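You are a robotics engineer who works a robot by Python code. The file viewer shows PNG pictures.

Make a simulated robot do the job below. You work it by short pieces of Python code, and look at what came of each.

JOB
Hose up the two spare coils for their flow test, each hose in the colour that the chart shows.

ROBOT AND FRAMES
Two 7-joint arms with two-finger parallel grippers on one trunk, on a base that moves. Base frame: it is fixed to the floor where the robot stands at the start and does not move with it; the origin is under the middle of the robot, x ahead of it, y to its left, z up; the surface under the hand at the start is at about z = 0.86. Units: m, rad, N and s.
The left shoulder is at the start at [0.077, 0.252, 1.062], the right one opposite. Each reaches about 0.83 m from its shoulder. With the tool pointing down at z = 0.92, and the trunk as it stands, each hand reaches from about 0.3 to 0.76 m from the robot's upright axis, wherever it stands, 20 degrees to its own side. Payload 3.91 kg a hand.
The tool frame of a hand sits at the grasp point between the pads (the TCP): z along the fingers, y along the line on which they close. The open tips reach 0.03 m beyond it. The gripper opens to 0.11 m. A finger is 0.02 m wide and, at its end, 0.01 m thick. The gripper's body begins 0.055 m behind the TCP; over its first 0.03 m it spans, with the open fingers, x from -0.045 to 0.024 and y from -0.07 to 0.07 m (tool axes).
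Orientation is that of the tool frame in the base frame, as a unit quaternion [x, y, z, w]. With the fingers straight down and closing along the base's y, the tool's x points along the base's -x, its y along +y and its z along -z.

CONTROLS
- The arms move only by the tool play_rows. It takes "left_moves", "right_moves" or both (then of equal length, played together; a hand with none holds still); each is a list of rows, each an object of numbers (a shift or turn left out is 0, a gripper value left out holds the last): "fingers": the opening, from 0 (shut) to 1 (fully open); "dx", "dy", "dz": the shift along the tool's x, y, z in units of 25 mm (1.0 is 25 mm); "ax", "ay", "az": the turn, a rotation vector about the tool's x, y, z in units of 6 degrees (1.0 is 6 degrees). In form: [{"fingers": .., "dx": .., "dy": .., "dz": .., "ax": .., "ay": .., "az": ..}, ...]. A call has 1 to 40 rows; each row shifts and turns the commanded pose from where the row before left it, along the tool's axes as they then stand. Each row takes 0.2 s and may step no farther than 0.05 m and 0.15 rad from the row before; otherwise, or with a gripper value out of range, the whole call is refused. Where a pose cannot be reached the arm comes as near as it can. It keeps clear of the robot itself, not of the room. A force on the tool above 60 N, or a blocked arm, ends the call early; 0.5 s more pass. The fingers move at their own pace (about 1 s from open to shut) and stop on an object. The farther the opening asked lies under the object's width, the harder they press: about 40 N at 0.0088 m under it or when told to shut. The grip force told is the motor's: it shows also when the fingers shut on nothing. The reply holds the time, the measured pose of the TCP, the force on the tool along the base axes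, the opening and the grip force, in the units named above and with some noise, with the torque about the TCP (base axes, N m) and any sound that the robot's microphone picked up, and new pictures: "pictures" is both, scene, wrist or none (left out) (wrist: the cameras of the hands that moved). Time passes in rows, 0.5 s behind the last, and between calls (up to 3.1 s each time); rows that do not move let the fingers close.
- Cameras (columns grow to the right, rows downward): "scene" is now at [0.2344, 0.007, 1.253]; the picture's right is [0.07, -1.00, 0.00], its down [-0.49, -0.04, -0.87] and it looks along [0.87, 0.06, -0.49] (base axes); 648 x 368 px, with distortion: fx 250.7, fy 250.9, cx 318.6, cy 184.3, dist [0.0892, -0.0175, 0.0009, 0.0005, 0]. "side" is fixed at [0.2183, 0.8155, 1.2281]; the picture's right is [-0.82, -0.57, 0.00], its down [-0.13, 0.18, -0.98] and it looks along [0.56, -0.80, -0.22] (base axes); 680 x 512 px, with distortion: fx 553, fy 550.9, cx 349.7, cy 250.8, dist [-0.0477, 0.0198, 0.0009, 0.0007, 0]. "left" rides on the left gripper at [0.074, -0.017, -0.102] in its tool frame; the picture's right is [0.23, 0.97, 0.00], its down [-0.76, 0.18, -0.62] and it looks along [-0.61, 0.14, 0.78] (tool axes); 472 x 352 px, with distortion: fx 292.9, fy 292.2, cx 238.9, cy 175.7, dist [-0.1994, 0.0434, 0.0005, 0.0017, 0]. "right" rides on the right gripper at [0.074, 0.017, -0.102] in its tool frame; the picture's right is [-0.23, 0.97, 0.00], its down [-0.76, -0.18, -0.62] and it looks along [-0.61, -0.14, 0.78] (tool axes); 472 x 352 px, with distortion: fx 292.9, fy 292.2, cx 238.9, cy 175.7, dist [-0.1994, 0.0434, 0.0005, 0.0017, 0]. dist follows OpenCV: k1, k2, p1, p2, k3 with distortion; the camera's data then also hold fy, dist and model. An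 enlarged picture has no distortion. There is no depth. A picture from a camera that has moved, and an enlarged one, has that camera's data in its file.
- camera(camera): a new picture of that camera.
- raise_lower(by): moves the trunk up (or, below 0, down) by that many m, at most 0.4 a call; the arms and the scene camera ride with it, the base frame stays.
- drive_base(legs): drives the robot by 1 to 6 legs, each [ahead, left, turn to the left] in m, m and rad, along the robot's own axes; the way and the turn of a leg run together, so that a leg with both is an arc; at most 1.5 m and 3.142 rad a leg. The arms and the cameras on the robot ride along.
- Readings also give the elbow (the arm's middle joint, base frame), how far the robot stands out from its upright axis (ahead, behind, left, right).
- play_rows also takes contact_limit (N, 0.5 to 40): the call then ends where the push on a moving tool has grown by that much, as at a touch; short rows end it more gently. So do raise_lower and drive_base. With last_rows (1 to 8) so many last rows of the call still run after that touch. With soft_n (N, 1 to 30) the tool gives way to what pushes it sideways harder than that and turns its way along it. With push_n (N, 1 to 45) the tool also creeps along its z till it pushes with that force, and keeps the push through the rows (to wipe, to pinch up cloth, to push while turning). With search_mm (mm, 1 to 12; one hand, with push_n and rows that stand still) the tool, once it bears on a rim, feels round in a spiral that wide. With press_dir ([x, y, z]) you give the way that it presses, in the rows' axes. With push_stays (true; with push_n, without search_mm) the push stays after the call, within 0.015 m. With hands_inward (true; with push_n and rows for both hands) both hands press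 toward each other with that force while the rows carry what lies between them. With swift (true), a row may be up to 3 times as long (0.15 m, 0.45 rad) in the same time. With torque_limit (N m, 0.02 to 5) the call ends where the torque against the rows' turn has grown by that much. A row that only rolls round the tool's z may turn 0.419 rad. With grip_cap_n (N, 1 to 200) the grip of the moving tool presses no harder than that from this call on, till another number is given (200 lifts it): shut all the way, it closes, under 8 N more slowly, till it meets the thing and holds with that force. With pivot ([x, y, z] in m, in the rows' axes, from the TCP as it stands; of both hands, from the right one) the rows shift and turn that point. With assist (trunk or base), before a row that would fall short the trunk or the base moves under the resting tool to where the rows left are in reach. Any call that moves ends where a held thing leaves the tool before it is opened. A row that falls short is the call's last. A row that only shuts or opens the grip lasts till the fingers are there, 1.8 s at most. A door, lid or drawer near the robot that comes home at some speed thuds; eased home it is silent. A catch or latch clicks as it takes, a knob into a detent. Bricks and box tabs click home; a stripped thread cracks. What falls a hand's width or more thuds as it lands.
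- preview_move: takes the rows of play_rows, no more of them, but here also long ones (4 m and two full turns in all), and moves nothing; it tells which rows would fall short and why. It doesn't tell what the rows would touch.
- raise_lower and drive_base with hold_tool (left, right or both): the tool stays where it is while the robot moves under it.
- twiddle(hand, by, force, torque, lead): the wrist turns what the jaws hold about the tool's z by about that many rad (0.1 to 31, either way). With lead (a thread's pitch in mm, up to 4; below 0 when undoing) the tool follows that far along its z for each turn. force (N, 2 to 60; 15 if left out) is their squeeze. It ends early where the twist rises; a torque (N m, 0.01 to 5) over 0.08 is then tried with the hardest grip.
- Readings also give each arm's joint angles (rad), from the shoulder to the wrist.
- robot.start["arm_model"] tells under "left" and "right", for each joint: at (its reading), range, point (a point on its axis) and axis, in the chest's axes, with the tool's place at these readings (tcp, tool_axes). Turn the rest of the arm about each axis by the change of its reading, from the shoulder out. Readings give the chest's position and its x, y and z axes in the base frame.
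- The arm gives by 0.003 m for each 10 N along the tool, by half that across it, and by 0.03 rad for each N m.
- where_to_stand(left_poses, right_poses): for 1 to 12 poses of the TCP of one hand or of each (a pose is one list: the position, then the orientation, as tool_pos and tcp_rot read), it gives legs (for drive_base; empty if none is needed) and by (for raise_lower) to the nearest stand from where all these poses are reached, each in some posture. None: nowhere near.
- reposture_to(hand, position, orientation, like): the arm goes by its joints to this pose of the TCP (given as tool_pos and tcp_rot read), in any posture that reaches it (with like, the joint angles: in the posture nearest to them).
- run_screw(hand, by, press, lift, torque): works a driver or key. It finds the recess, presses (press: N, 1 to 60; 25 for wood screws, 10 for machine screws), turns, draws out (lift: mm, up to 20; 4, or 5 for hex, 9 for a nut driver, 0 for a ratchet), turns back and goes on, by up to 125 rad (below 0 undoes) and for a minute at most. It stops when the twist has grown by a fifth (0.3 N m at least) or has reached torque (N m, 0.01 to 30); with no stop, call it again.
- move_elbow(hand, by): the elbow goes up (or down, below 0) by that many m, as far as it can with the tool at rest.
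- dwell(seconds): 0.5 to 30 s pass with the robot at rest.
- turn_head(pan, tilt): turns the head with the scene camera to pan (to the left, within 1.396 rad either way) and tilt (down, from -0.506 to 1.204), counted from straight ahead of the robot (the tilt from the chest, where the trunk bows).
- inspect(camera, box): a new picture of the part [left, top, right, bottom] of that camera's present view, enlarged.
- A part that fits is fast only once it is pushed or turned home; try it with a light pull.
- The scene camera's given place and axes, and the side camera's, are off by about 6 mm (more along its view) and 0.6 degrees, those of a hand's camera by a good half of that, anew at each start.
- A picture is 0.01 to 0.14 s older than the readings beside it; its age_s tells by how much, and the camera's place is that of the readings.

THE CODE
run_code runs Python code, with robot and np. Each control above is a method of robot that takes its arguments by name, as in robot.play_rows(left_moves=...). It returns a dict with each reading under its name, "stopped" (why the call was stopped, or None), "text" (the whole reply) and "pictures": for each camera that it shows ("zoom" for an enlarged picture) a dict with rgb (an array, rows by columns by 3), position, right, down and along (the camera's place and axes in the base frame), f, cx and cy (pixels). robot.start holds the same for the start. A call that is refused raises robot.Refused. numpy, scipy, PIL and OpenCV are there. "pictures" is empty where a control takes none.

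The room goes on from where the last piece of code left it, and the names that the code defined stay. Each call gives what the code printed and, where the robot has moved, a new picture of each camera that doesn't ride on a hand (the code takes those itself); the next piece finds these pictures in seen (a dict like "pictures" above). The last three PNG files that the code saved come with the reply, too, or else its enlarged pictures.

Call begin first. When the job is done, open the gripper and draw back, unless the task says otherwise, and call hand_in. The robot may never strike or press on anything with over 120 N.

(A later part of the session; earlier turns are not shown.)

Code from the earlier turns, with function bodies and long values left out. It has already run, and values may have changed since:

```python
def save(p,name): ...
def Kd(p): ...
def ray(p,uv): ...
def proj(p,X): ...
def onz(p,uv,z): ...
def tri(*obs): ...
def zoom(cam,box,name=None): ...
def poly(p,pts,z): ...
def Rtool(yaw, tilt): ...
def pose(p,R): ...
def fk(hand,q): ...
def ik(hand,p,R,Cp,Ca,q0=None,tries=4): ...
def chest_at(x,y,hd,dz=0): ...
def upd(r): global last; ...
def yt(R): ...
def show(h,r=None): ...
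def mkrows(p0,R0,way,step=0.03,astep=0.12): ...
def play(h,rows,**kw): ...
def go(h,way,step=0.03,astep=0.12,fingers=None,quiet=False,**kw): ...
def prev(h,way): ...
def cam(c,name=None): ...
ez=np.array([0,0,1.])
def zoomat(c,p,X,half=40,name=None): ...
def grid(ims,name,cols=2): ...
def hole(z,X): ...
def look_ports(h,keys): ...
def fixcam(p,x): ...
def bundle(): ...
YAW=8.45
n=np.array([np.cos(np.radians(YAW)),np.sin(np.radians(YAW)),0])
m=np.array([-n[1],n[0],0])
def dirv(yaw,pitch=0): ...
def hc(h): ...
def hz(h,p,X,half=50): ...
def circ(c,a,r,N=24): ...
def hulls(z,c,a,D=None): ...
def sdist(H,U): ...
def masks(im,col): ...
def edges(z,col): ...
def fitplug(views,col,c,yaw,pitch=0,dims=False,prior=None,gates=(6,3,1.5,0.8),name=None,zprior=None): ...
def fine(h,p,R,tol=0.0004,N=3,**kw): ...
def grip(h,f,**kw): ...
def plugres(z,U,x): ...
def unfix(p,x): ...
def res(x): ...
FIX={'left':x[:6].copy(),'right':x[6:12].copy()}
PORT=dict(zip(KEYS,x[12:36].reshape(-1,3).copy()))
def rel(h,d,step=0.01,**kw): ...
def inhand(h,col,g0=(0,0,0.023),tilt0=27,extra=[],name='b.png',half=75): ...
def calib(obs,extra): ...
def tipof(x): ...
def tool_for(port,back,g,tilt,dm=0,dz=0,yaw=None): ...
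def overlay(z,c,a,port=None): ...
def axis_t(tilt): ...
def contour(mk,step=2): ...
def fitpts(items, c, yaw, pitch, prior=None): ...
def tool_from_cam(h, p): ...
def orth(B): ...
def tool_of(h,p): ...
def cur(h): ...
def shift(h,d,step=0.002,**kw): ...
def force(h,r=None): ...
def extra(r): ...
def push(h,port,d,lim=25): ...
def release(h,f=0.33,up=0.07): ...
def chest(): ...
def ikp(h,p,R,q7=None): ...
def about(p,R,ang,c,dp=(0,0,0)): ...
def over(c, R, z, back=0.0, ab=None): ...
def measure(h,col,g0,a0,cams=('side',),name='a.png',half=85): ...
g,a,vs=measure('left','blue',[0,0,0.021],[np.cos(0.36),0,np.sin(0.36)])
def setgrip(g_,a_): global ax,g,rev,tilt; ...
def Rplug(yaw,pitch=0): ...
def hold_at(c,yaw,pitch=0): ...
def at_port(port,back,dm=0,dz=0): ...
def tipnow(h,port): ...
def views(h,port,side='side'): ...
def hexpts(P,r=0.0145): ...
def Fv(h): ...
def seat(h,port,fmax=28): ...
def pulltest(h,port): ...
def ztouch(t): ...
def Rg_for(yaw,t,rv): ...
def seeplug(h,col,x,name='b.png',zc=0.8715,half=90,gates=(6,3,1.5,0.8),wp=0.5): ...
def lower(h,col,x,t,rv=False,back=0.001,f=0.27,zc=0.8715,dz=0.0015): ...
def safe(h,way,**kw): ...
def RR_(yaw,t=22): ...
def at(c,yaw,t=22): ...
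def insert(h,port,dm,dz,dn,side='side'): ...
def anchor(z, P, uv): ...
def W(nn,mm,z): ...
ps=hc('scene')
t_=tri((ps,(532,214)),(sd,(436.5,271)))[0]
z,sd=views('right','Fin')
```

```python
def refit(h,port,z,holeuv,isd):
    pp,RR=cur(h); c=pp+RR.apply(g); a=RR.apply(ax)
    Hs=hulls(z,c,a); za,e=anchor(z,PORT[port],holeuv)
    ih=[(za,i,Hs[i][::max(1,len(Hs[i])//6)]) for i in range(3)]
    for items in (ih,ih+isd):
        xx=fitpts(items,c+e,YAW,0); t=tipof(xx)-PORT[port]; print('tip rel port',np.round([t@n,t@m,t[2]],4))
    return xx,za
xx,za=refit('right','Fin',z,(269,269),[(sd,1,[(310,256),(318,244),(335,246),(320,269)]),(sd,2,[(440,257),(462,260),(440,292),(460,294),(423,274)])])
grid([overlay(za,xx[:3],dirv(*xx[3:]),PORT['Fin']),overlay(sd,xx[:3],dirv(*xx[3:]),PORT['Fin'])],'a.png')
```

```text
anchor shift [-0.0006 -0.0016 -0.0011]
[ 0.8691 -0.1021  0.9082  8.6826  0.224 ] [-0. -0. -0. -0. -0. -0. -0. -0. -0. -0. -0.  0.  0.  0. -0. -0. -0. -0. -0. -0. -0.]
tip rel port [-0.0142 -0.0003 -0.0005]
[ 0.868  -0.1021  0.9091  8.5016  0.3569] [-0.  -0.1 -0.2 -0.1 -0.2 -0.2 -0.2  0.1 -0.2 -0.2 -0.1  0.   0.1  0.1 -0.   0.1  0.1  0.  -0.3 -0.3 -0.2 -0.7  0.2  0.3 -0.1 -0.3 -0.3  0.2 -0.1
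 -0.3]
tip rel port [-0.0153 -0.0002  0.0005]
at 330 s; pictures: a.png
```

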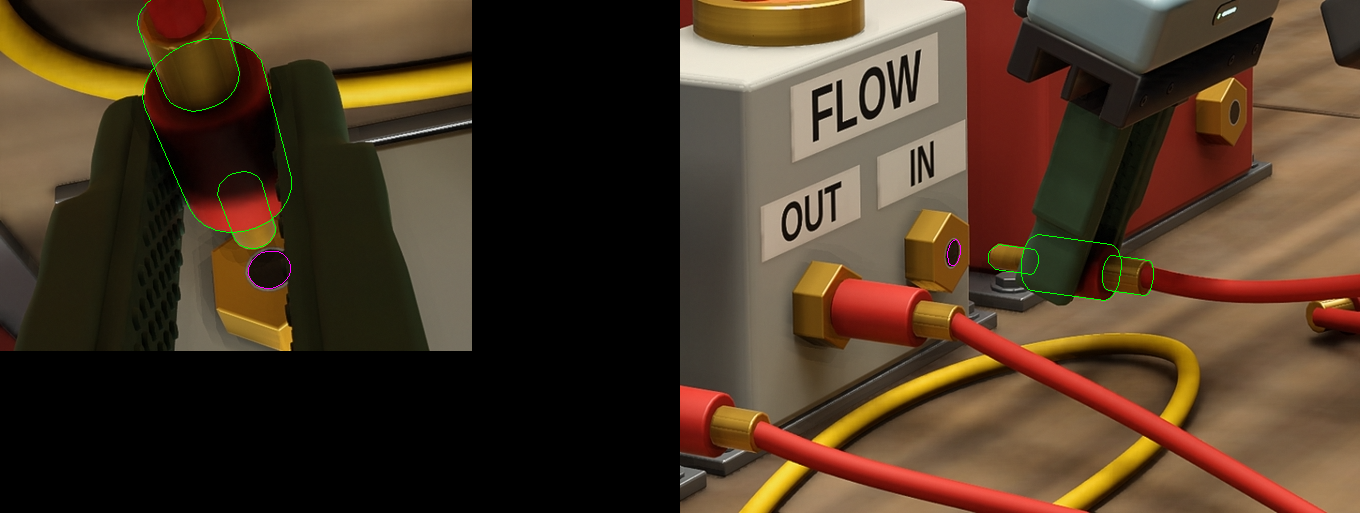

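```python
ok=insert('right','Fin',0.0002,-0.0003,0.011)
```

```text
tip (n,m,z) mm [-2.2 -0.9 -1. ] yaw err 0.1 pitch 0.1
   F (n,m,z) [-2.2  0.4 -2.8] T [0.03, 0.06, 0.06] w 0.0184 stop None []
   tip (n,m,z) mm [ 8.  -0.1 -1. ] yaw err -0.2 pitch -0.3
   []
   F (n,m,z) [-4.1 -0.5 -1.4] T [0.02, 0.06, 0.0] w 0.0184 stop None []
   tip (n,m,z) mm [ 8.  -0.4 -0.7] yaw err -0.1 pitch -0.2
   []
   F (n,m,z) [-3.8 -0.9 -1.5] T [-0.01, 0.06, -0.01] w 0.0184 stop None []
   tip (n,m,z) mm [10.8 -0.4 -1.3] yaw err -0.2 pitch -0.3
   []
   F (n,m,z) [-5.6 -0.9 -1.3] T [-0.01, 0.07, -0.04] w 0.0184 stop None []
   tip (n,m,z) mm [12.7 -0.7 -1.1] yaw err -0.2 pitch -0.4
   []
   F (n,m,z) [-9.8 -0.5 -1.4] T [-0.03, 0.22, -0.03] w 0.0184 stop None []
   tip (n,m,z) mm [13.8 -0.1 -0.7] yaw err -0.2 pitch -0.6
   []
   F (n,m,z) [-13.5  -0.3  -1.1] T [-0.02, 0.3, 0.01] w 0.0184 stop None []
   tip (n,m,z) mm [14.4 -0.7 -1. ] yaw err -0.1 pitch -0.7
   []
   F (n,m,z) [-11.4   0.5  -1.8] T [0.0, 0.24, 0.03] w 0.0184 stop None ['heard: snap']
   tip (n,m,z) mm [18.2 -0.3 -0.4] yaw err -0.0 pitch -0.8
   ['heard: snap']
snap True
   tip (n,m,z) mm [18.2 -0.3 -0.5] yaw err -0.0 pitch -0.8
   F (n,m,z) [-5.1  0.9 -1.5] T [-0.01, 0.07, 0.03] w 0.0184 stop None []
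   tip (n,m,z) mm [18.  -0.4 -3.3] yaw err -0.0 pitch -0.6
   []
   F (n,m,z) [ 2.7  0.2 -0.6] T [0.04, -0.03, 0.01] w 0.0184 stop None []
   tip (n,m,z) mm [19.   0.2 -1.7] yaw err -0.1 pitch 0.1
   []
   F (n,m,z) [ 4.9  0.7 -0.6] T [0.04, -0.11, 0.01] w 0.0184 stop None []
   tip (n,m,z) mm [17.8 -1.3 -1.7] yaw err -0.1 pitch 0.3
   []
   F (n,m,z) [-0.2 -0.3  0. ] T [0.05, -0.06, 0.01] w 0.0184 stop None []
   tip (n,m,z) mm [18.3 -0.1  0. ] yaw err -0.2 pitch -0.1
   []
pull test ok: True
at 346 s; pictures: scene, side, a.png, b.png
```

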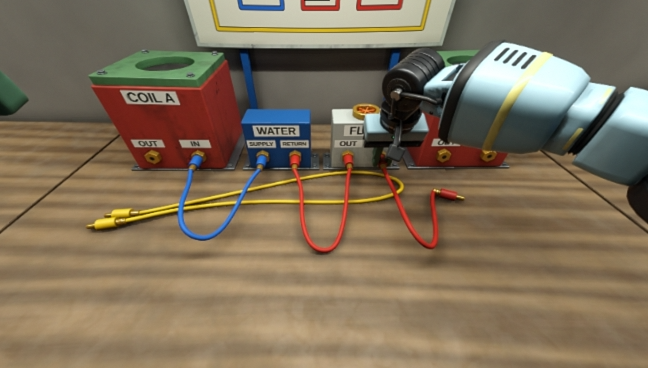

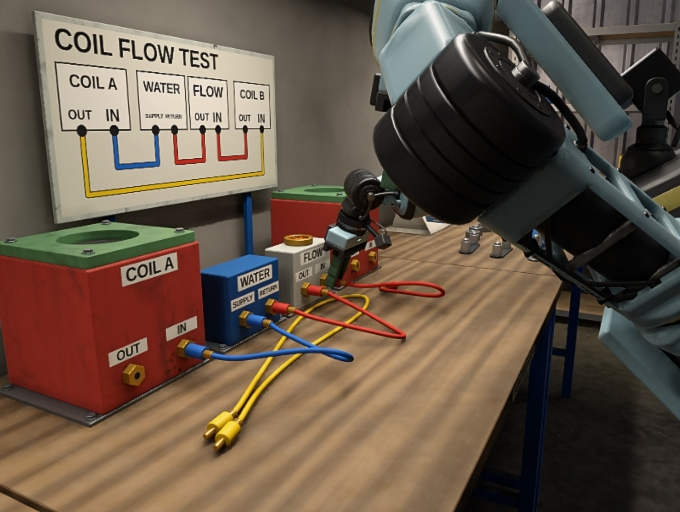

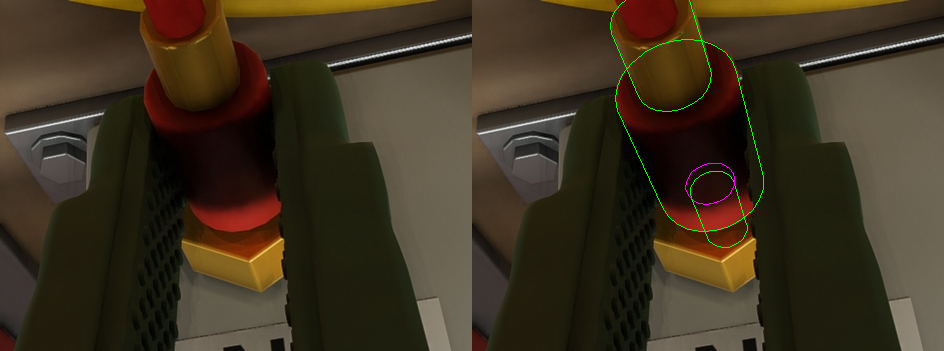

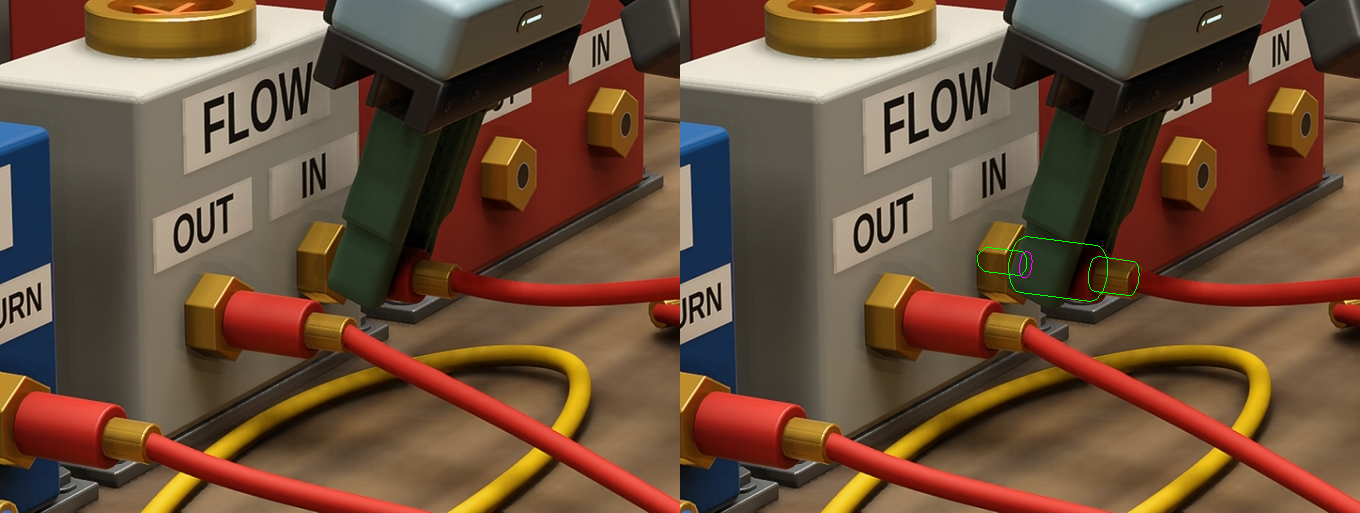

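```python
release('right')
ps=hc('scene'); c5=onz(ps,(449,194.5),0.871); print(c5,c5@n,c5@m)
R=Rtool(-103,24)
safe('right',[(W(0.76,-0.33,1.02),Rtool(-50,20)),(c5-R.apply([0,0,0.021])+[0,0,0.06],R)],fingers=0.26)
x5=seeplug('right','red',np.r_[c5,-103,0],half=100,gates=(8,5,3,1.5,0.8))
p=hc('right'); save(p,'a.png')
```

```text
right t 349.4 p [0.8425, -0.1056, 1.0283] ytr (8.37, 19.51, -0.04) F [0.5, 0.1, 0.2] T [0.01, -0.02, -0.05] w 0.0367 0.2 q [2.423, 0.438, -1.602, 1.337, -1.599, 1.508, -2.251] stop None
    ["right joints allow a turn about the tool's z of: [5.236, -0.698]"]
    err [-0.001  -0.     -0.0016] [0.03 0.03 0.06]
[ 0.852  -0.2443  0.871 ] 0.8068684531728323 -0.36686784414221046
preview: every row is in reach
right t 353.1 p [0.8557, -0.2357, 0.9508] ytr (-102.89, 24.34, -0.05) F [0.3, -0.9, 0.4] T [0.0, 0.02, -0.02] w 0.0287 0.0 q [2.361, 0.337, -1.866, 0.918, -1.538, 1.864, -0.703] stop None
    ["right joints allow a turn about the tool's z of: [3.665, -2.269]"]
    err [ 0.0016 -0.0003  0.0005] [-0.34  0.16  0.08]
fit [ 0.8463 -0.2393  0.8722] yaw -107.3 pitch 0.3 [] [(138, 0.19)]
at 353 s; pictures: scene, side, b.png, a.png
```

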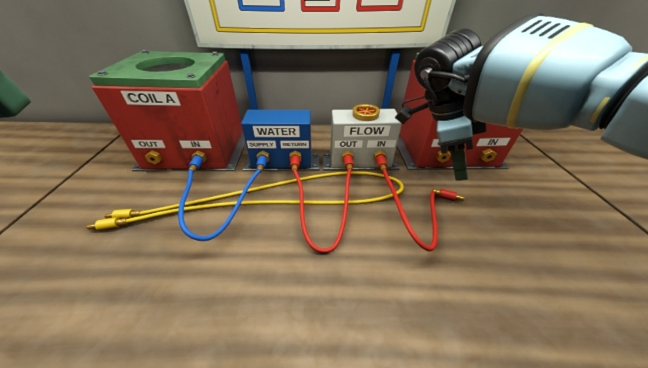

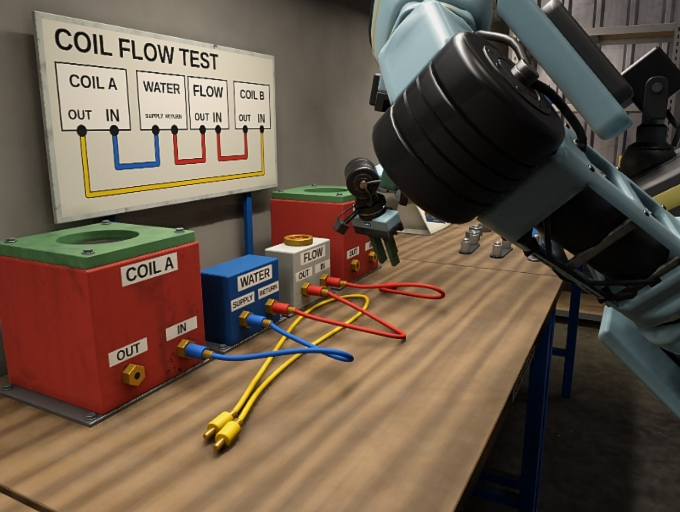

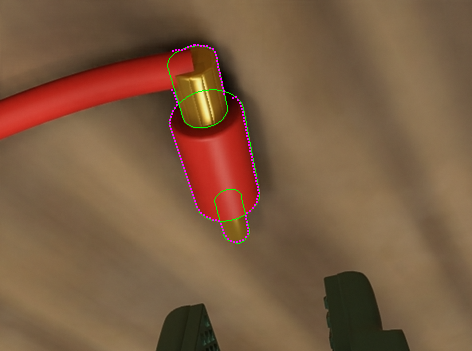

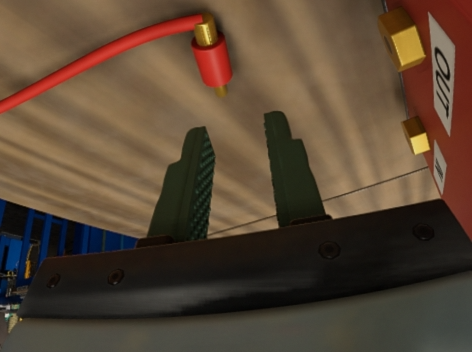

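```python
x5=lower('right','red',x5,24,f=0.26,back=0.0015)
zoom('side',[320,200,440,300],'c.png')
```

```text
fit [ 0.8435 -0.2402  0.8725] yaw -107.1 pitch 0.5 [] [(146, 0.15)]
right t 356.5 p [0.8497, -0.2322, 0.8932] ytr (-106.85, 23.97, -0.25) F [0.8, 0.0, 0.1] T [-0.03, 0.0, 0.02] w 0.0287 0.1 q [2.271, 0.346, -1.869, 0.946, -1.541, 1.799, -0.59] stop None
    ["right joints allow a turn about the tool's z of: [3.491, -2.269]"]
    err [ 0.0023 -0.0021  0.0002] [0.08 0.42 0.11]
fit [ 0.8451 -0.2406  0.8718] yaw -106.9 pitch 0.4 [] [(151, 0.22)]
g [ 0.0003 -0.001   0.0237]
at 357 s; pictures: scene, side, b.png, a.png, c.png
```

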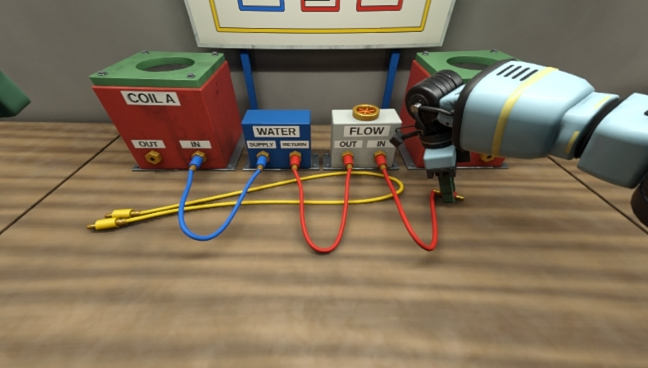

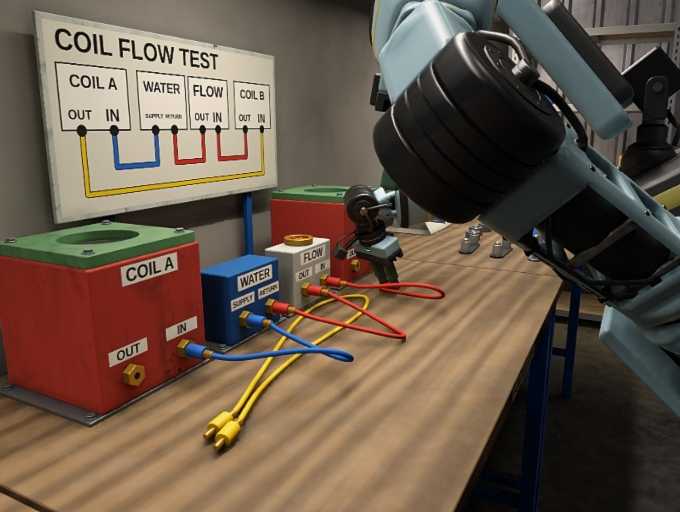

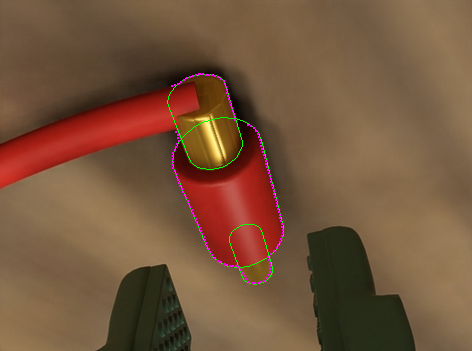

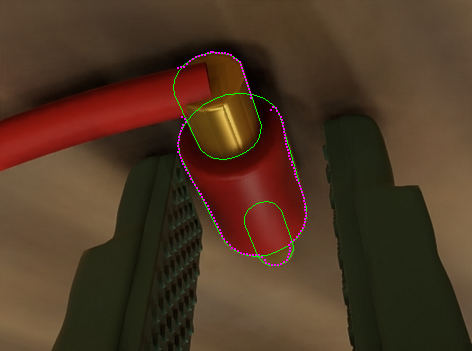

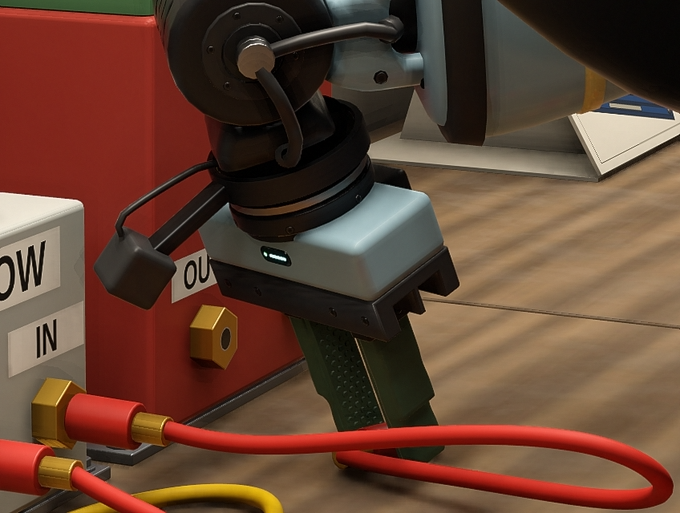

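```python
shift('right',-0.0012*dirv(x5[3]))
grip('right',0.0)
setgrip([-0.001,0.0007,0.0228],axis_t(23.7))
p0,R0=cur('right')
go('right',[(p0+0.03*ez-0.015*n,R0)],step=0.01,quiet=True)
g_,a_,vs=measure('right','red',g,ax,cams=(),name='c.png',half=75)
safe('right',[hold_at(W(0.785,-0.372,0.908),-60),hold_at(W(0.80,-0.375,0.908),-15),at_port('Bout',0.04)],step=0.012,astep=0.08)
go('right',at_port('Bout',0.014),step=0.006,quiet=True); tipnow('right','Bout')
z,sd=views('right','Bout')
```

```text
right t 358.1 p [0.8492, -0.2316, 0.8938] ytr (-106.85, 23.97, -0.25) F [0.4, -0.3, 0.8] T [0.01, 0.04, 0.0] w 0.0185 40.4 q [2.271, 0.344, -1.869, 0.946, -1.541, 1.799, -0.588] stop None
    ["right joints allow a turn about the tool's z of: [3.491, -2.269]"]
fit [ 0.8306 -0.242   0.9024] yaw -106.7 pitch -0.1 [] [(148, 0.22)]
in hand g [-0.0003  0.0007  0.0233] axis [-0.9124  0.0031  0.4092] tilt 24.2 skew 0.2
preview: every row is in reach
right t 365.1 p [0.8579, -0.253, 0.9296] ytr (7.94, 23.94, -0.16) F [-0.1, -0.2, -0.4] T [0.01, -0.02, 0.0] w 0.0185 39.6 q [2.358, 0.817, -1.805, 1.578, -1.709, 1.203, -2.346] stop None
    ["right joints allow a turn about the tool's z of: [5.411, -0.524]"]
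    err [0.0023 0.     0.0004] [ 0.04 -0.4  -0.48]
   tip (n,m,z) mm [-15.9   0.9  -1.6] yaw err 0.0 pitch -0.2
at 366 s; pictures: scene, side, c.png, a.png, b.png
```

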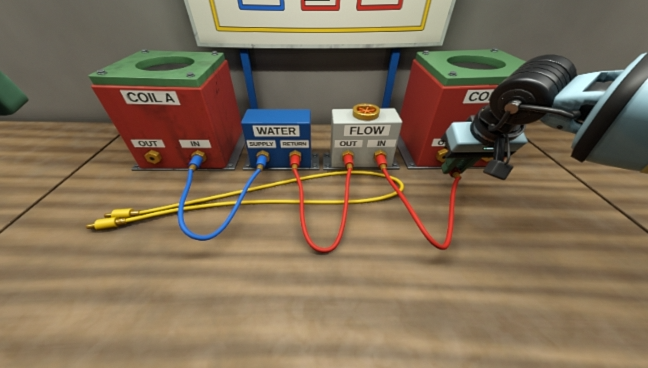

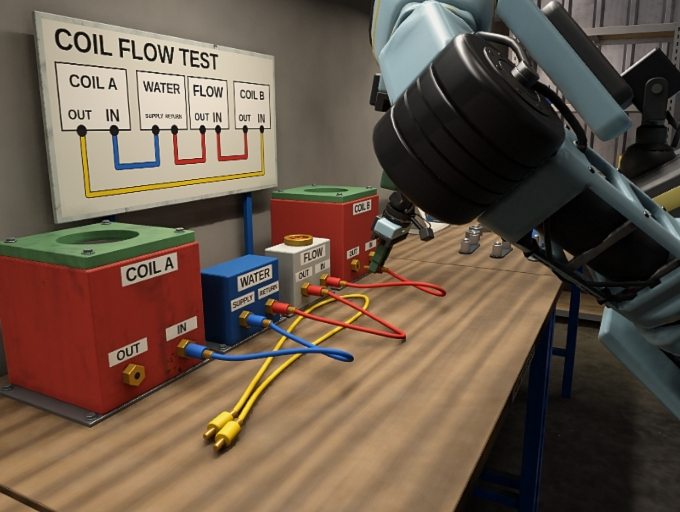

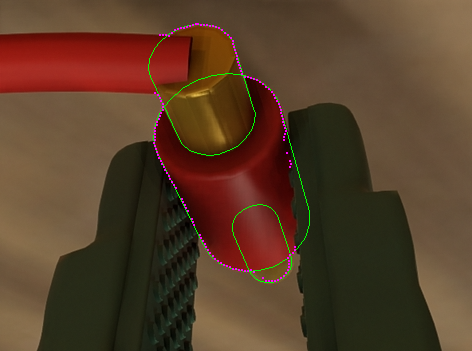

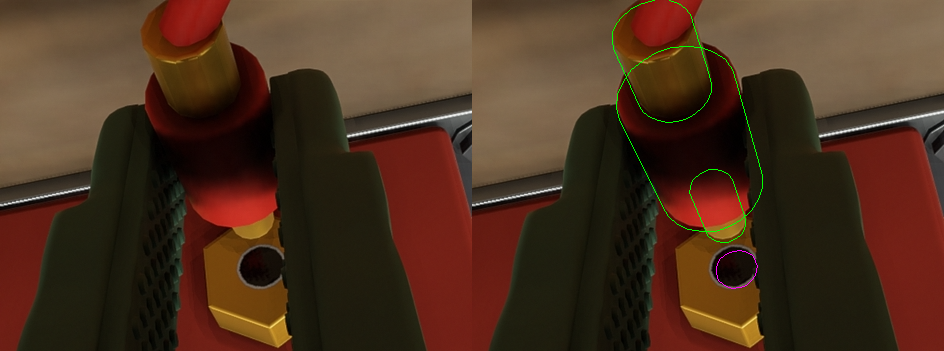

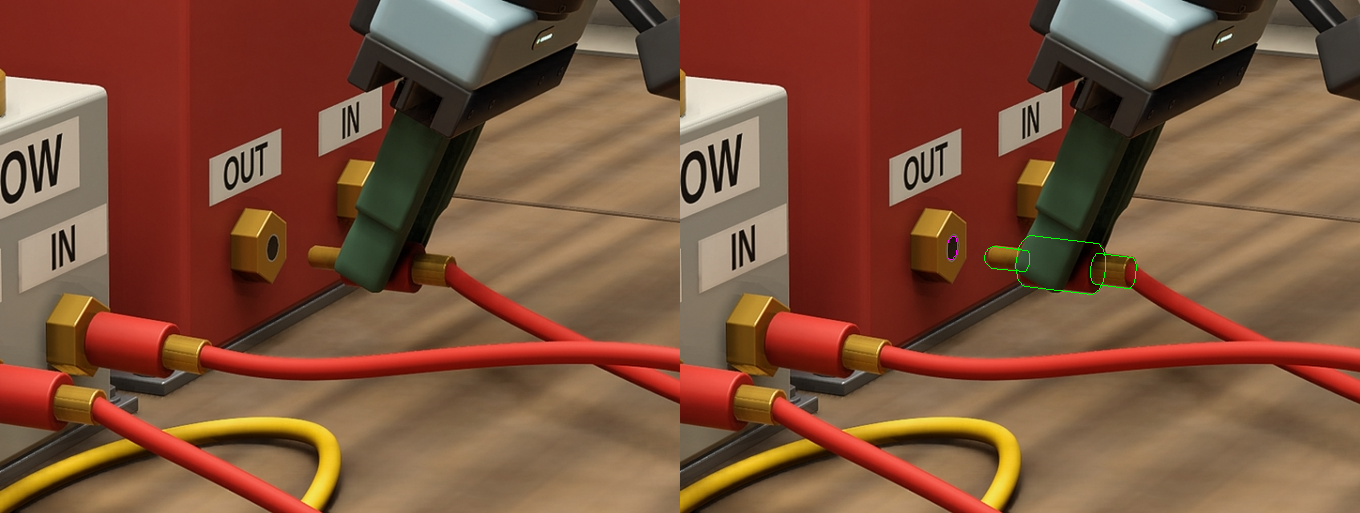

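```python
setgrip(g_,a_)
xx,za=refit('right','Bout',z,(261,266),[(sd,1,[(308,256),(316,245),(335,247),(316,267),(333,269)]),(sd,2,[(428,254),(448,256),(428,285),(446,287),(412,270)])])
grid([overlay(za,xx[:3],dirv(*xx[3:]),PORT['Bout']),overlay(sd,xx[:3],dirv(*xx[3:]),PORT['Bout'])],'a.png')
```

```text
anchor shift [0.0003 0.0006 0.0006]
[ 0.889  -0.2456  0.907   8.4672 -0.7007] [ 0.  0.  0.  0.  0.  0.  0. -0. -0.  0.  0.  0.  0. -0.  0.  0.  0. -0.  0.  0.  0.]
tip rel port [-0.016   0.0015 -0.0019]
[ 0.8881 -0.2457  0.9077  8.3494 -0.3167] [-0.  -0.1 -0.2 -0.1 -0.2 -0.2 -0.1  0.1 -0.2 -0.3 -0.1  0.1  0.1  0.1 -0.   0.1  0.1  0.  -0.3 -0.4 -0.1 -0.8  0.1  0.2 -0.1 -0.1 -0.4 -0.3  0.1
  0.1 -0.2]
tip rel port [-0.0169  0.0016 -0.001 ]
at 366 s; pictures: a.png
```

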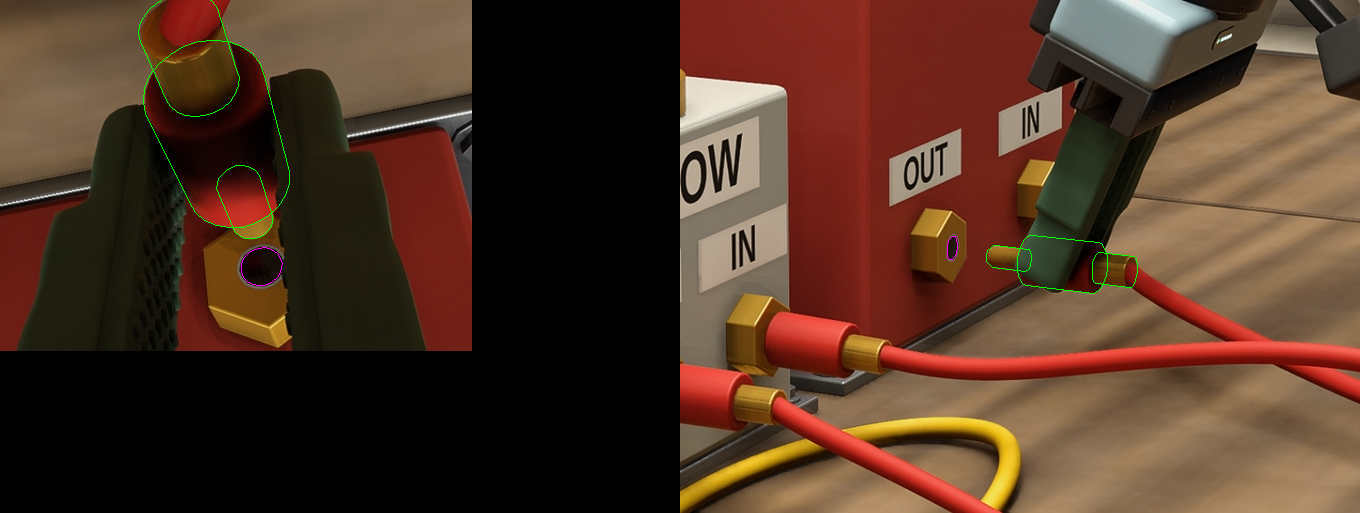

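```python
ok=insert('right','Bout',-0.0016,0.0005,0.013)
```

```text
tip (n,m,z) mm [-2.5 -0.9 -0.5] yaw err -0.1 pitch -0.7
   F (n,m,z) [-2.7  0.4 -1.7] T [-0.03, 0.13, -0.01] w 0.0185 stop None []
   tip (n,m,z) mm [ 5.4 -1.9 -0.5] yaw err -0.1 pitch -1.0
   []
   F (n,m,z) [-6.6  0.4 -0.6] T [0.01, 0.13, 0.0] w 0.0185 stop None []
   tip (n,m,z) mm [8.4 0.5 0.2] yaw err -0.0 pitch -1.1
   []
   F (n,m,z) [-4.   0.6 -0.9] T [0.03, 0.11, -0.02] w 0.0185 stop None []
   tip (n,m,z) mm [11.4 -0.8 -1.2] yaw err -0.0 pitch -0.8
   []
   F (n,m,z) [-7.7  0.5 -0.3] T [-0.04, 0.2, -0.01] w 0.0185 stop None []
   tip (n,m,z) mm [12.4  0.6 -0.3] yaw err -0.0 pitch -1.1
   []
   F (n,m,z) [-12.2  -0.3   0.2] T [-0.04, 0.27, -0.01] w 0.0185 stop None []
   tip (n,m,z) mm [14.2  0.1 -1. ] yaw err -0.1 pitch -1.4
   []
   F (n,m,z) [-15.6   0.6   0.2] T [-0.06, 0.32, 0.01] w 0.0185 stop None []
   tip (n,m,z) mm [13.4 -0.9 -0.9] yaw err 0.1 pitch -1.5
   []
   F (n,m,z) [-13.6   0.8   0.4] T [-0.03, 0.3, -0.02] w 0.0185 stop None ['heard: snap']
   tip (n,m,z) mm [17.4 -0.1 -2.2] yaw err -0.0 pitch -1.4
   ['heard: snap']
snap True
   tip (n,m,z) mm [17.4 -0.1 -2.2] yaw err -0.0 pitch -1.4
   F (n,m,z) [-4.9  1.1 -0.1] T [-0.01, 0.1, -0.05] w 0.0185 stop None []
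   tip (n,m,z) mm [17.3 -0.2 -1.4] yaw err 0.0 pitch -1.0
   []
   F (n,m,z) [ 2.8 -0.  -0.1] T [0.0, 0.0, 0.01] w 0.0185 stop None []
   tip (n,m,z) mm [16.5 -0.1 -0.6] yaw err -0.0 pitch -0.5
   []
   F (n,m,z) [ 4.5 -0.3 -0.1] T [0.0, -0.09, -0.03] w 0.0185 stop None []
   tip (n,m,z) mm [18.4 -0.4 -0.7] yaw err -0.0 pitch -0.4
   []
   F (n,m,z) [ 0.9  0.1 -0.1] T [0.01, -0.08, 0.0] w 0.0185 stop None []
   tip (n,m,z) mm [18.1 -0.1  0.3] yaw err -0.1 pitch -0.6
   []
pull test ok: True
at 382 s; pictures: scene, side, a.png, b.png
```

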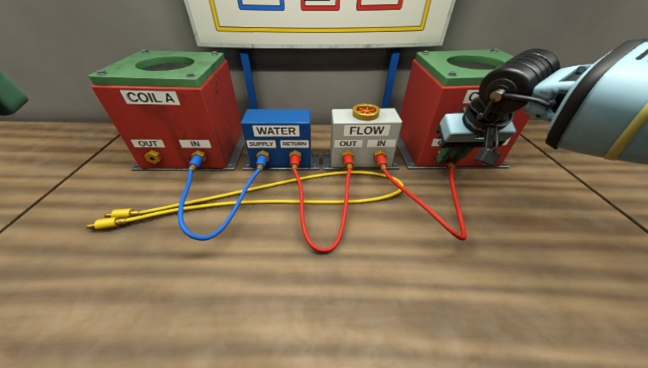

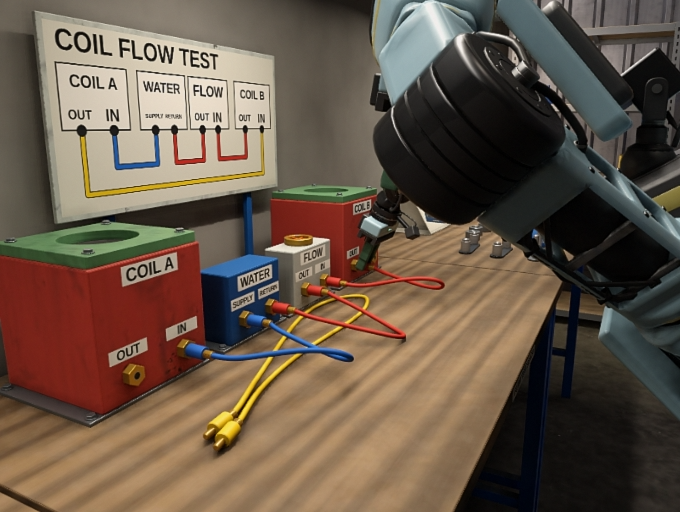

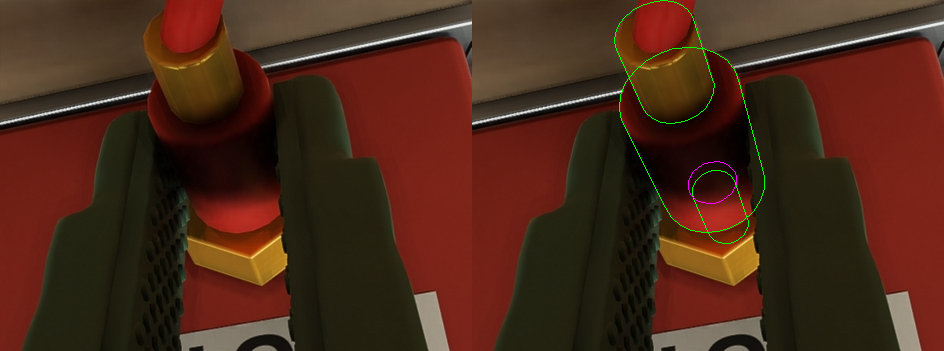

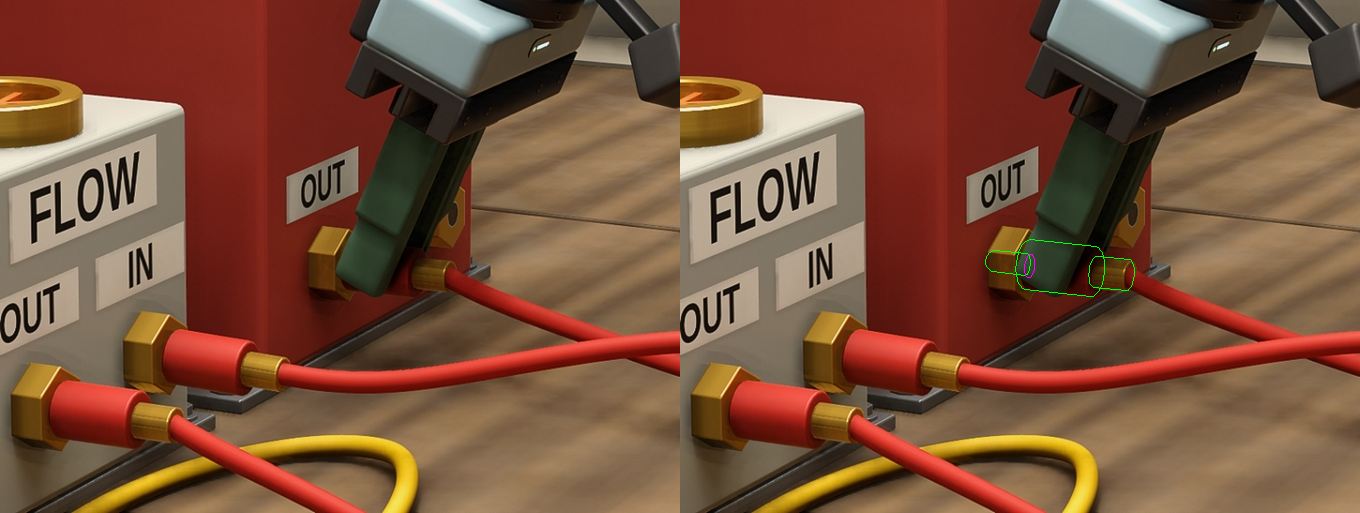

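```python
release('right')
RPARK=(np.array([0.68,-0.38,1.10]),Rtool(YAW-25,15))
safe('right',RPARK)
zs=fixcam(zoom('scene',[70,185,200,255]),FIX['scene']); sd=fixcam(zoom('side',[180,375,290,465]),FIX['side']); grid([zs,sd],'a.png')
c6=onz(hc('scene'),(104,223),0.871); print(c6)
safe('left',[(np.array([0.62,0.33,1.08]),Rtool(60,10)),(c6+[0.01,0.04,0.10],Rtool(105,0))],fingers=0.6)
p=hc('left'); save(p,'b.png'); z=hz('left',p,c6+[0.012,-0.01,0],110); save(z,'c.png')
```

```text
right t 385.5 p [0.8587, -0.2536, 1.0306] ytr (8.55, 23.5, -0.02) F [0.1, 0.0, -0.4] T [-0.03, 0.04, -0.03] w 0.0366 0.2 q [2.489, 0.777, -1.7, 1.473, -1.587, 1.4, -2.456] stop None
    ["right joints allow a turn about the tool's z of: [5.411, -0.524]"]
    err [-0.0017  0.0002 -0.0009] [-0.03 -0.17  0.05]
preview: every row is in reach
right t 387.8 p [0.682, -0.3806, 1.0972] ytr (-16.35, 14.97, 0.06) F [-0.3, 0.1, 0.0] T [0.0, 0.02, -0.02] w 0.0366 0.0 q [2.756, 1.211, -1.627, 1.927, -1.415, 1.878, -2.018] stop None
    ["right joints allow a turn about the tool's z of: [4.887, -0.873]"]
    err [ 0.0015 -0.0008 -0.002 ] [-0.13  0.06  0.17]
[0.6826 0.4264 0.871 ]
preview: every row is in reach
left t 391.2 p [0.6912, 0.4662, 0.9719] ytr (105.27, -0.12, 0.34) F [0.7, -0.9, 0.0] T [0.02, -0.04, -0.01] w 0.0664 0.1 q [2.45, 0.983, -1.78, 1.312, -1.412, 1.677, -1.119] stop None
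    ["left joints allow a turn about the tool's z of: [1.745, -4.189]"]
    err [ 0.     -0.0002  0.0016] [-0.12  0.29  0.2 ]
at 391 s; pictures: scene, side, a.png, b.png, c.png
```

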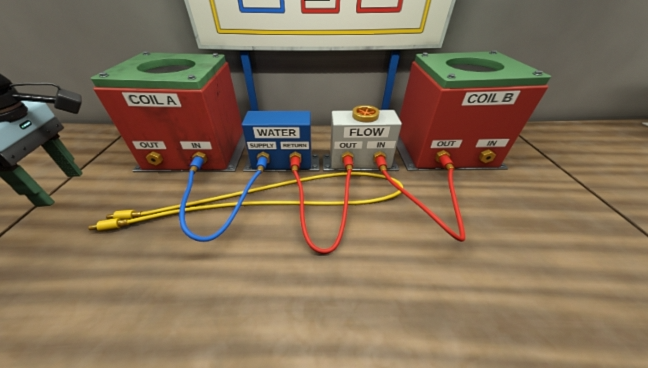

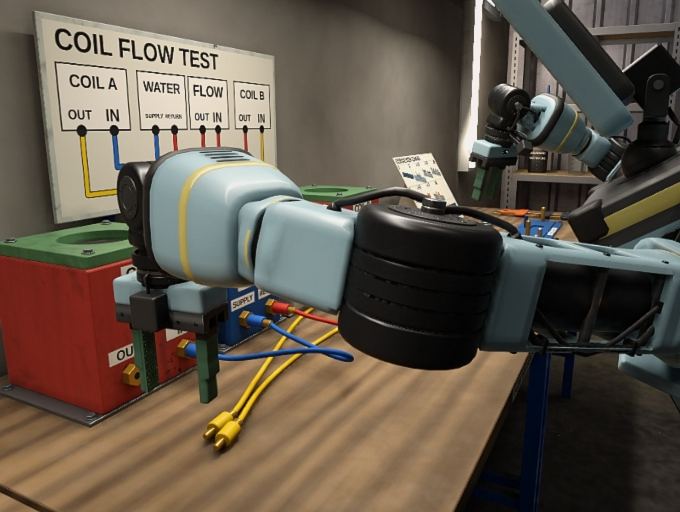

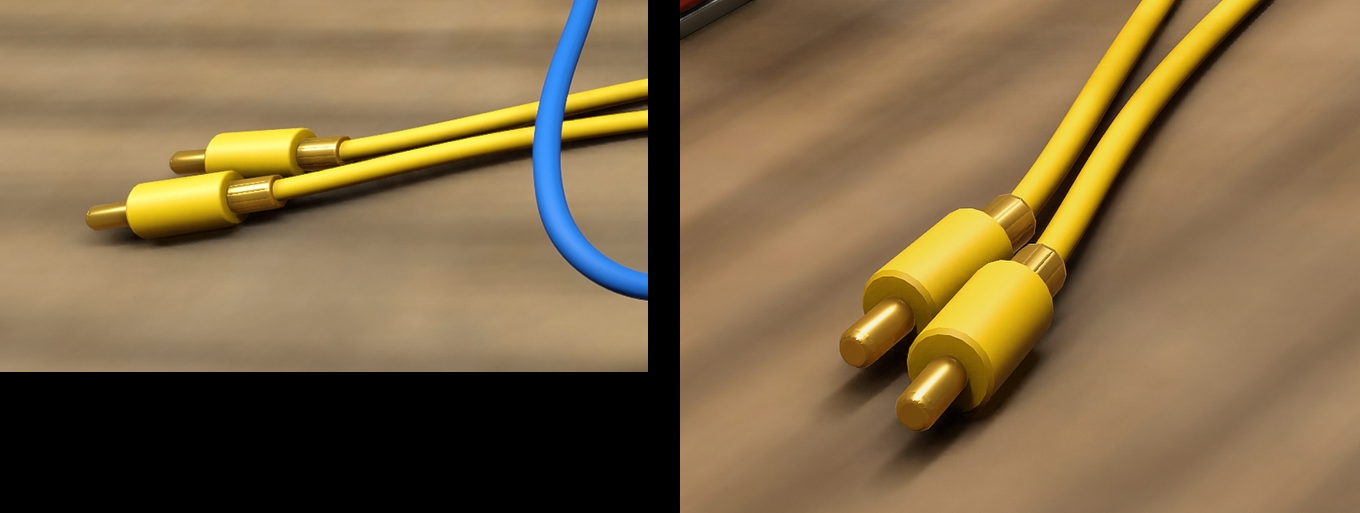

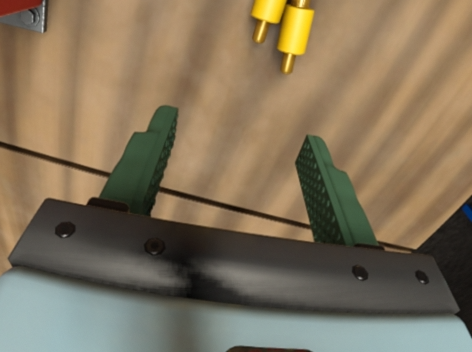

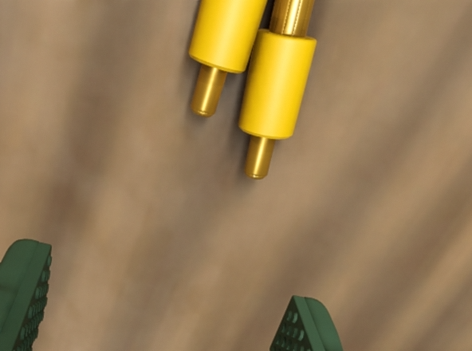

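```python
c2_=onz(z,(277,85),0.8705); t2_=onz(z,(256,178),0.8705); d=t2_-c2_; yw=np.degrees(np.arctan2(d[1],d[0])); print(c2_,t2_,yw,np.linalg.norm(d))
print('y1 tip',(onz(z,(203,115),0.8705)-c2_)@dirv(yw))
R=Rtool(yw,0); pg=c2_+0.0275*dirv(yw); pg[2]=0.8922
go('left',(pg+[0,0,0.03],R),fingers=0.2,step=0.012,quiet=True)
go('left',(pg,R),step=0.003,contact_limit=3)
zoom('side',[170,375,290,475],'a.png'); z=hz('left',hc('left'),c2_+0.015*dirv(yw),100); save(z,'b.png')
```

```text
[0.6779 0.4114 0.8705] [0.6661 0.4416 0.8705] 111.32215498187139 0.03242100187795756
y1 tip 0.012674324836199033
left t 395.0 p [0.6682, 0.4336, 0.8901] ytr (111.19, 0.09, 0.06) F [-0.5, 0.1, -0.1] T [0.03, 0.03, -0.02] w 0.0214 0.0 q [2.374, 1.063, -1.857, 1.557, -1.456, 1.499, -0.86] stop None
    ["left joints allow a turn about the tool's z of: [2.094, -3.84]"]
    err [-0.     -0.0023 -0.0009] [ 0.12  0.   -0.12]
at 395 s; pictures: scene, side, a.png, b.png
```

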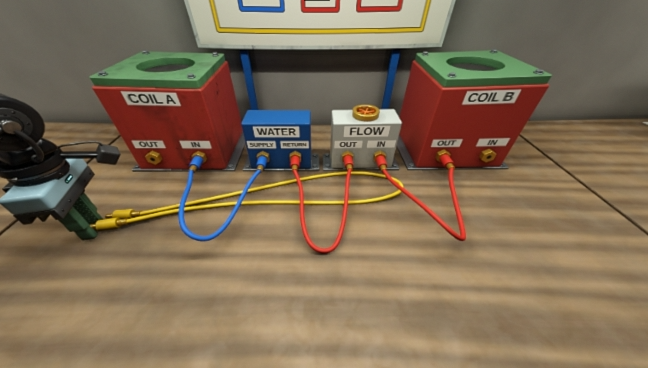

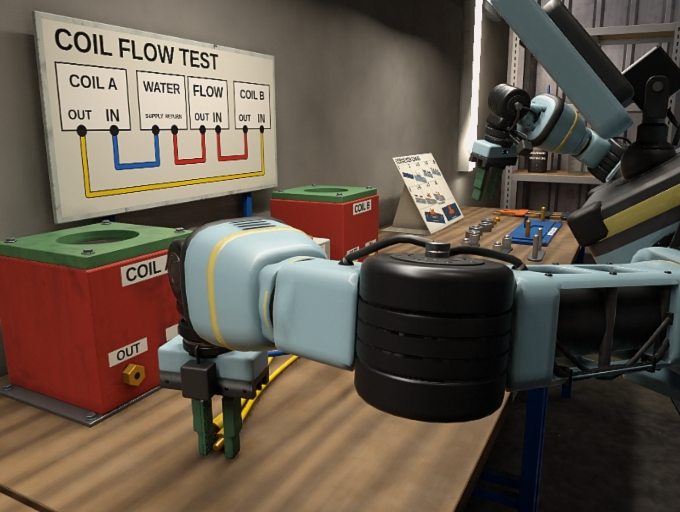

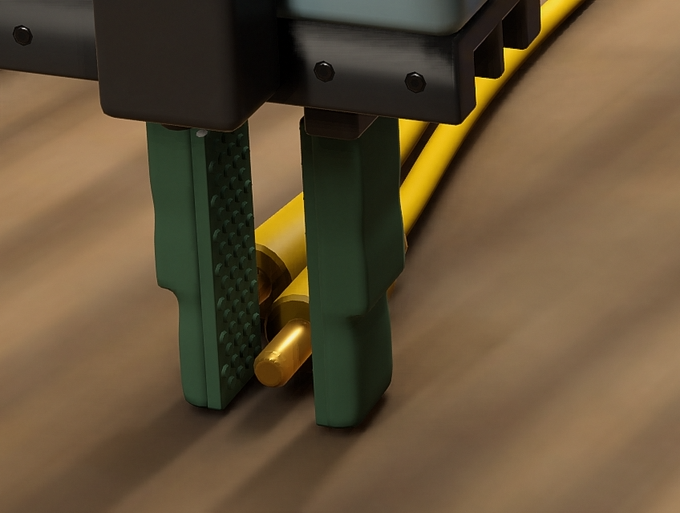

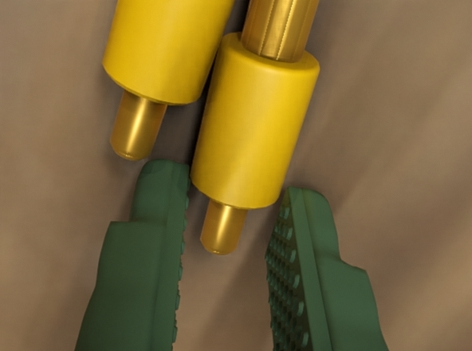

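```python
shift('left',0.001*dirv(yw)+0.0008*ez)
grip('left',0.0,grip_cap_n=20)
p0,R0=cur('left'); R1=Rtool(yw+18,0); p1=p0-0.09*n-0.02*m
safe('left',[(p0+0.006*ez,R0),(p1+0.006*ez,R1),(p1+0.001*ez,R1)],step=0.008)
play('left',[dict(fingers=0.25),{}],grip_cap_n=200)
p0,R0=cur('left'); go('left',(p0+0.05*ez,R0),step=0.012,quiet=True)
c7=np.array([0.705,0.40,0.871]); R=Rtool(108,25)
safe('left',[(c7-R.apply([0,0,0.021])+[0,0,0.06],R)],fingers=0.28)
p=hc('left'); save(p,'a.png')
x7=seeplug('left','yellow',np.r_[c7,108,0],half=100,gates=(10,6,3,1.5,0.8))
```

```text
left t 396.8 p [0.668, 0.4361, 0.8931] ytr (111.35, -0.32, 0.06) F [-0.2, -0.2, -0.1] T [-0.03, 0.04, 0.0] w 0.0079 27.7 q [2.374, 1.066, -1.854, 1.552, -1.45, 1.501, -0.866] stop None
    ["left joints allow a turn about the tool's z of: [2.094, -3.84]"]
preview: every row is in reach
left t 400.0 p [0.582, 0.4032, 0.8933] ytr (129.33, -0.05, -0.15) F [-0.5, -0.2, -1.0] T [0.0, 0.01, -0.03] w 0.0079 27.4 q [2.4, 1.279, -1.836, 1.955, -1.503, 1.536, -0.351] stop None
    ["left joints allow a turn about the tool's z of: [2.618, -3.316]"]
    err [ 0.001  -0.0006  0.0001] [-0.02 -0.11  0.18]
preview: every row is in reach
left t 403.6 p [0.7073, 0.3904, 0.9487] ytr (107.99, 24.69, 0.4) F [0.4, 0.8, -1.3] T [0.0, 0.0, -0.03] w 0.0309 0.0 q [2.442, 0.731, -1.876, 1.424, -1.623, 1.833, -0.77] stop None
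    ["left joints allow a turn about the tool's z of: [2.094, -3.665]"]
    err [ 0.0004  0.0005 -0.0014] [-0.26  0.38  0.  ]
fit [0.7213 0.3648 0.8868] yaw 106.1 pitch 24.0 [] [(52, 0.77)]
at 404 s; pictures: scene, side, a.png, b.png
```

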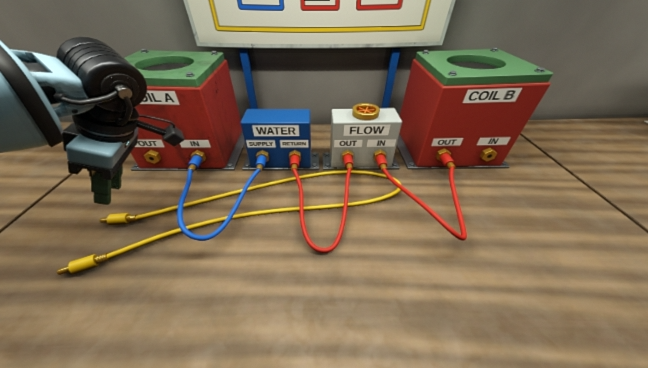

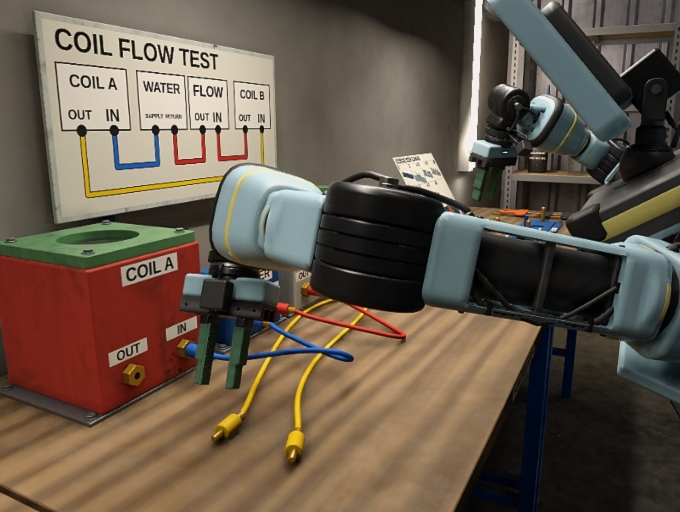

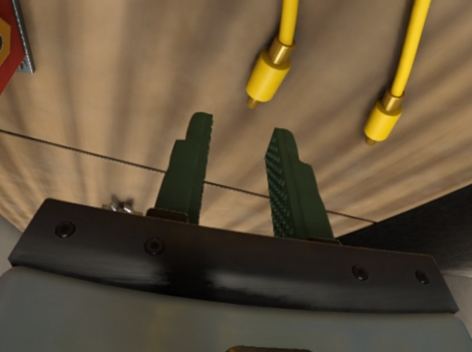

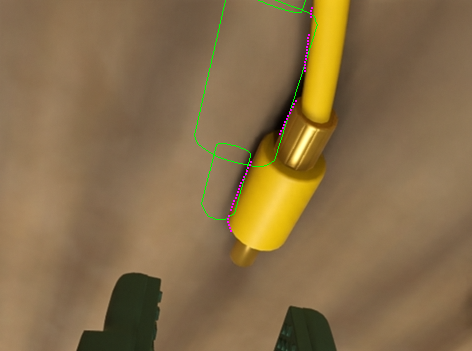

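```python
z=hz('left',hc('left'),c7,100); c7=onz(z,(278,193),0.871); d=onz(z,(240,260),0.871)-c7; yw=np.degrees(np.arctan2(d[1],d[0])); print(c7,yw)
x7=seeplug('left','yellow',np.r_[c7,yw,0],half=100,gates=(4,3,1.5,0.8),name='c.png')
if abs(x7[4])<8 and np.linalg.norm(x7[:3]-c7)<0.008:
    x7=lower('left','yellow',x7,25,f=0.28,back=0.001)
```

```text
[0.6898 0.4001 0.871 ] 101.66847156215142
fit [0.6924 0.3982 0.8745] yaw 103.6 pitch -0.4 [] [(121, 0.17)]
fit [0.6931 0.3979 0.8734] yaw 103.4 pitch -0.3 [] [(146, 0.14)]
left t 407.1 p [0.6956, 0.3875, 0.894] ytr (103.44, 24.66, -0.11) F [-0.6, -0.5, 0.0] T [-0.04, -0.01, -0.01] w 0.0309 0.1 q [2.365, 0.78, -1.895, 1.545, -1.693, 1.733, -0.742] stop None
    ["left joints allow a turn about the tool's z of: [2.269, -3.665]"]
    err [0.0004 0.0009 0.0017] [-0.2  -0.15 -0.01]
fit [0.6925 0.3979 0.8743] yaw 103.2 pitch -0.9 [] [(141, 0.2)]
g [-0.0001  0.0012  0.0228]
at 407 s; pictures: scene, side, c.png, b.png, a.png
```

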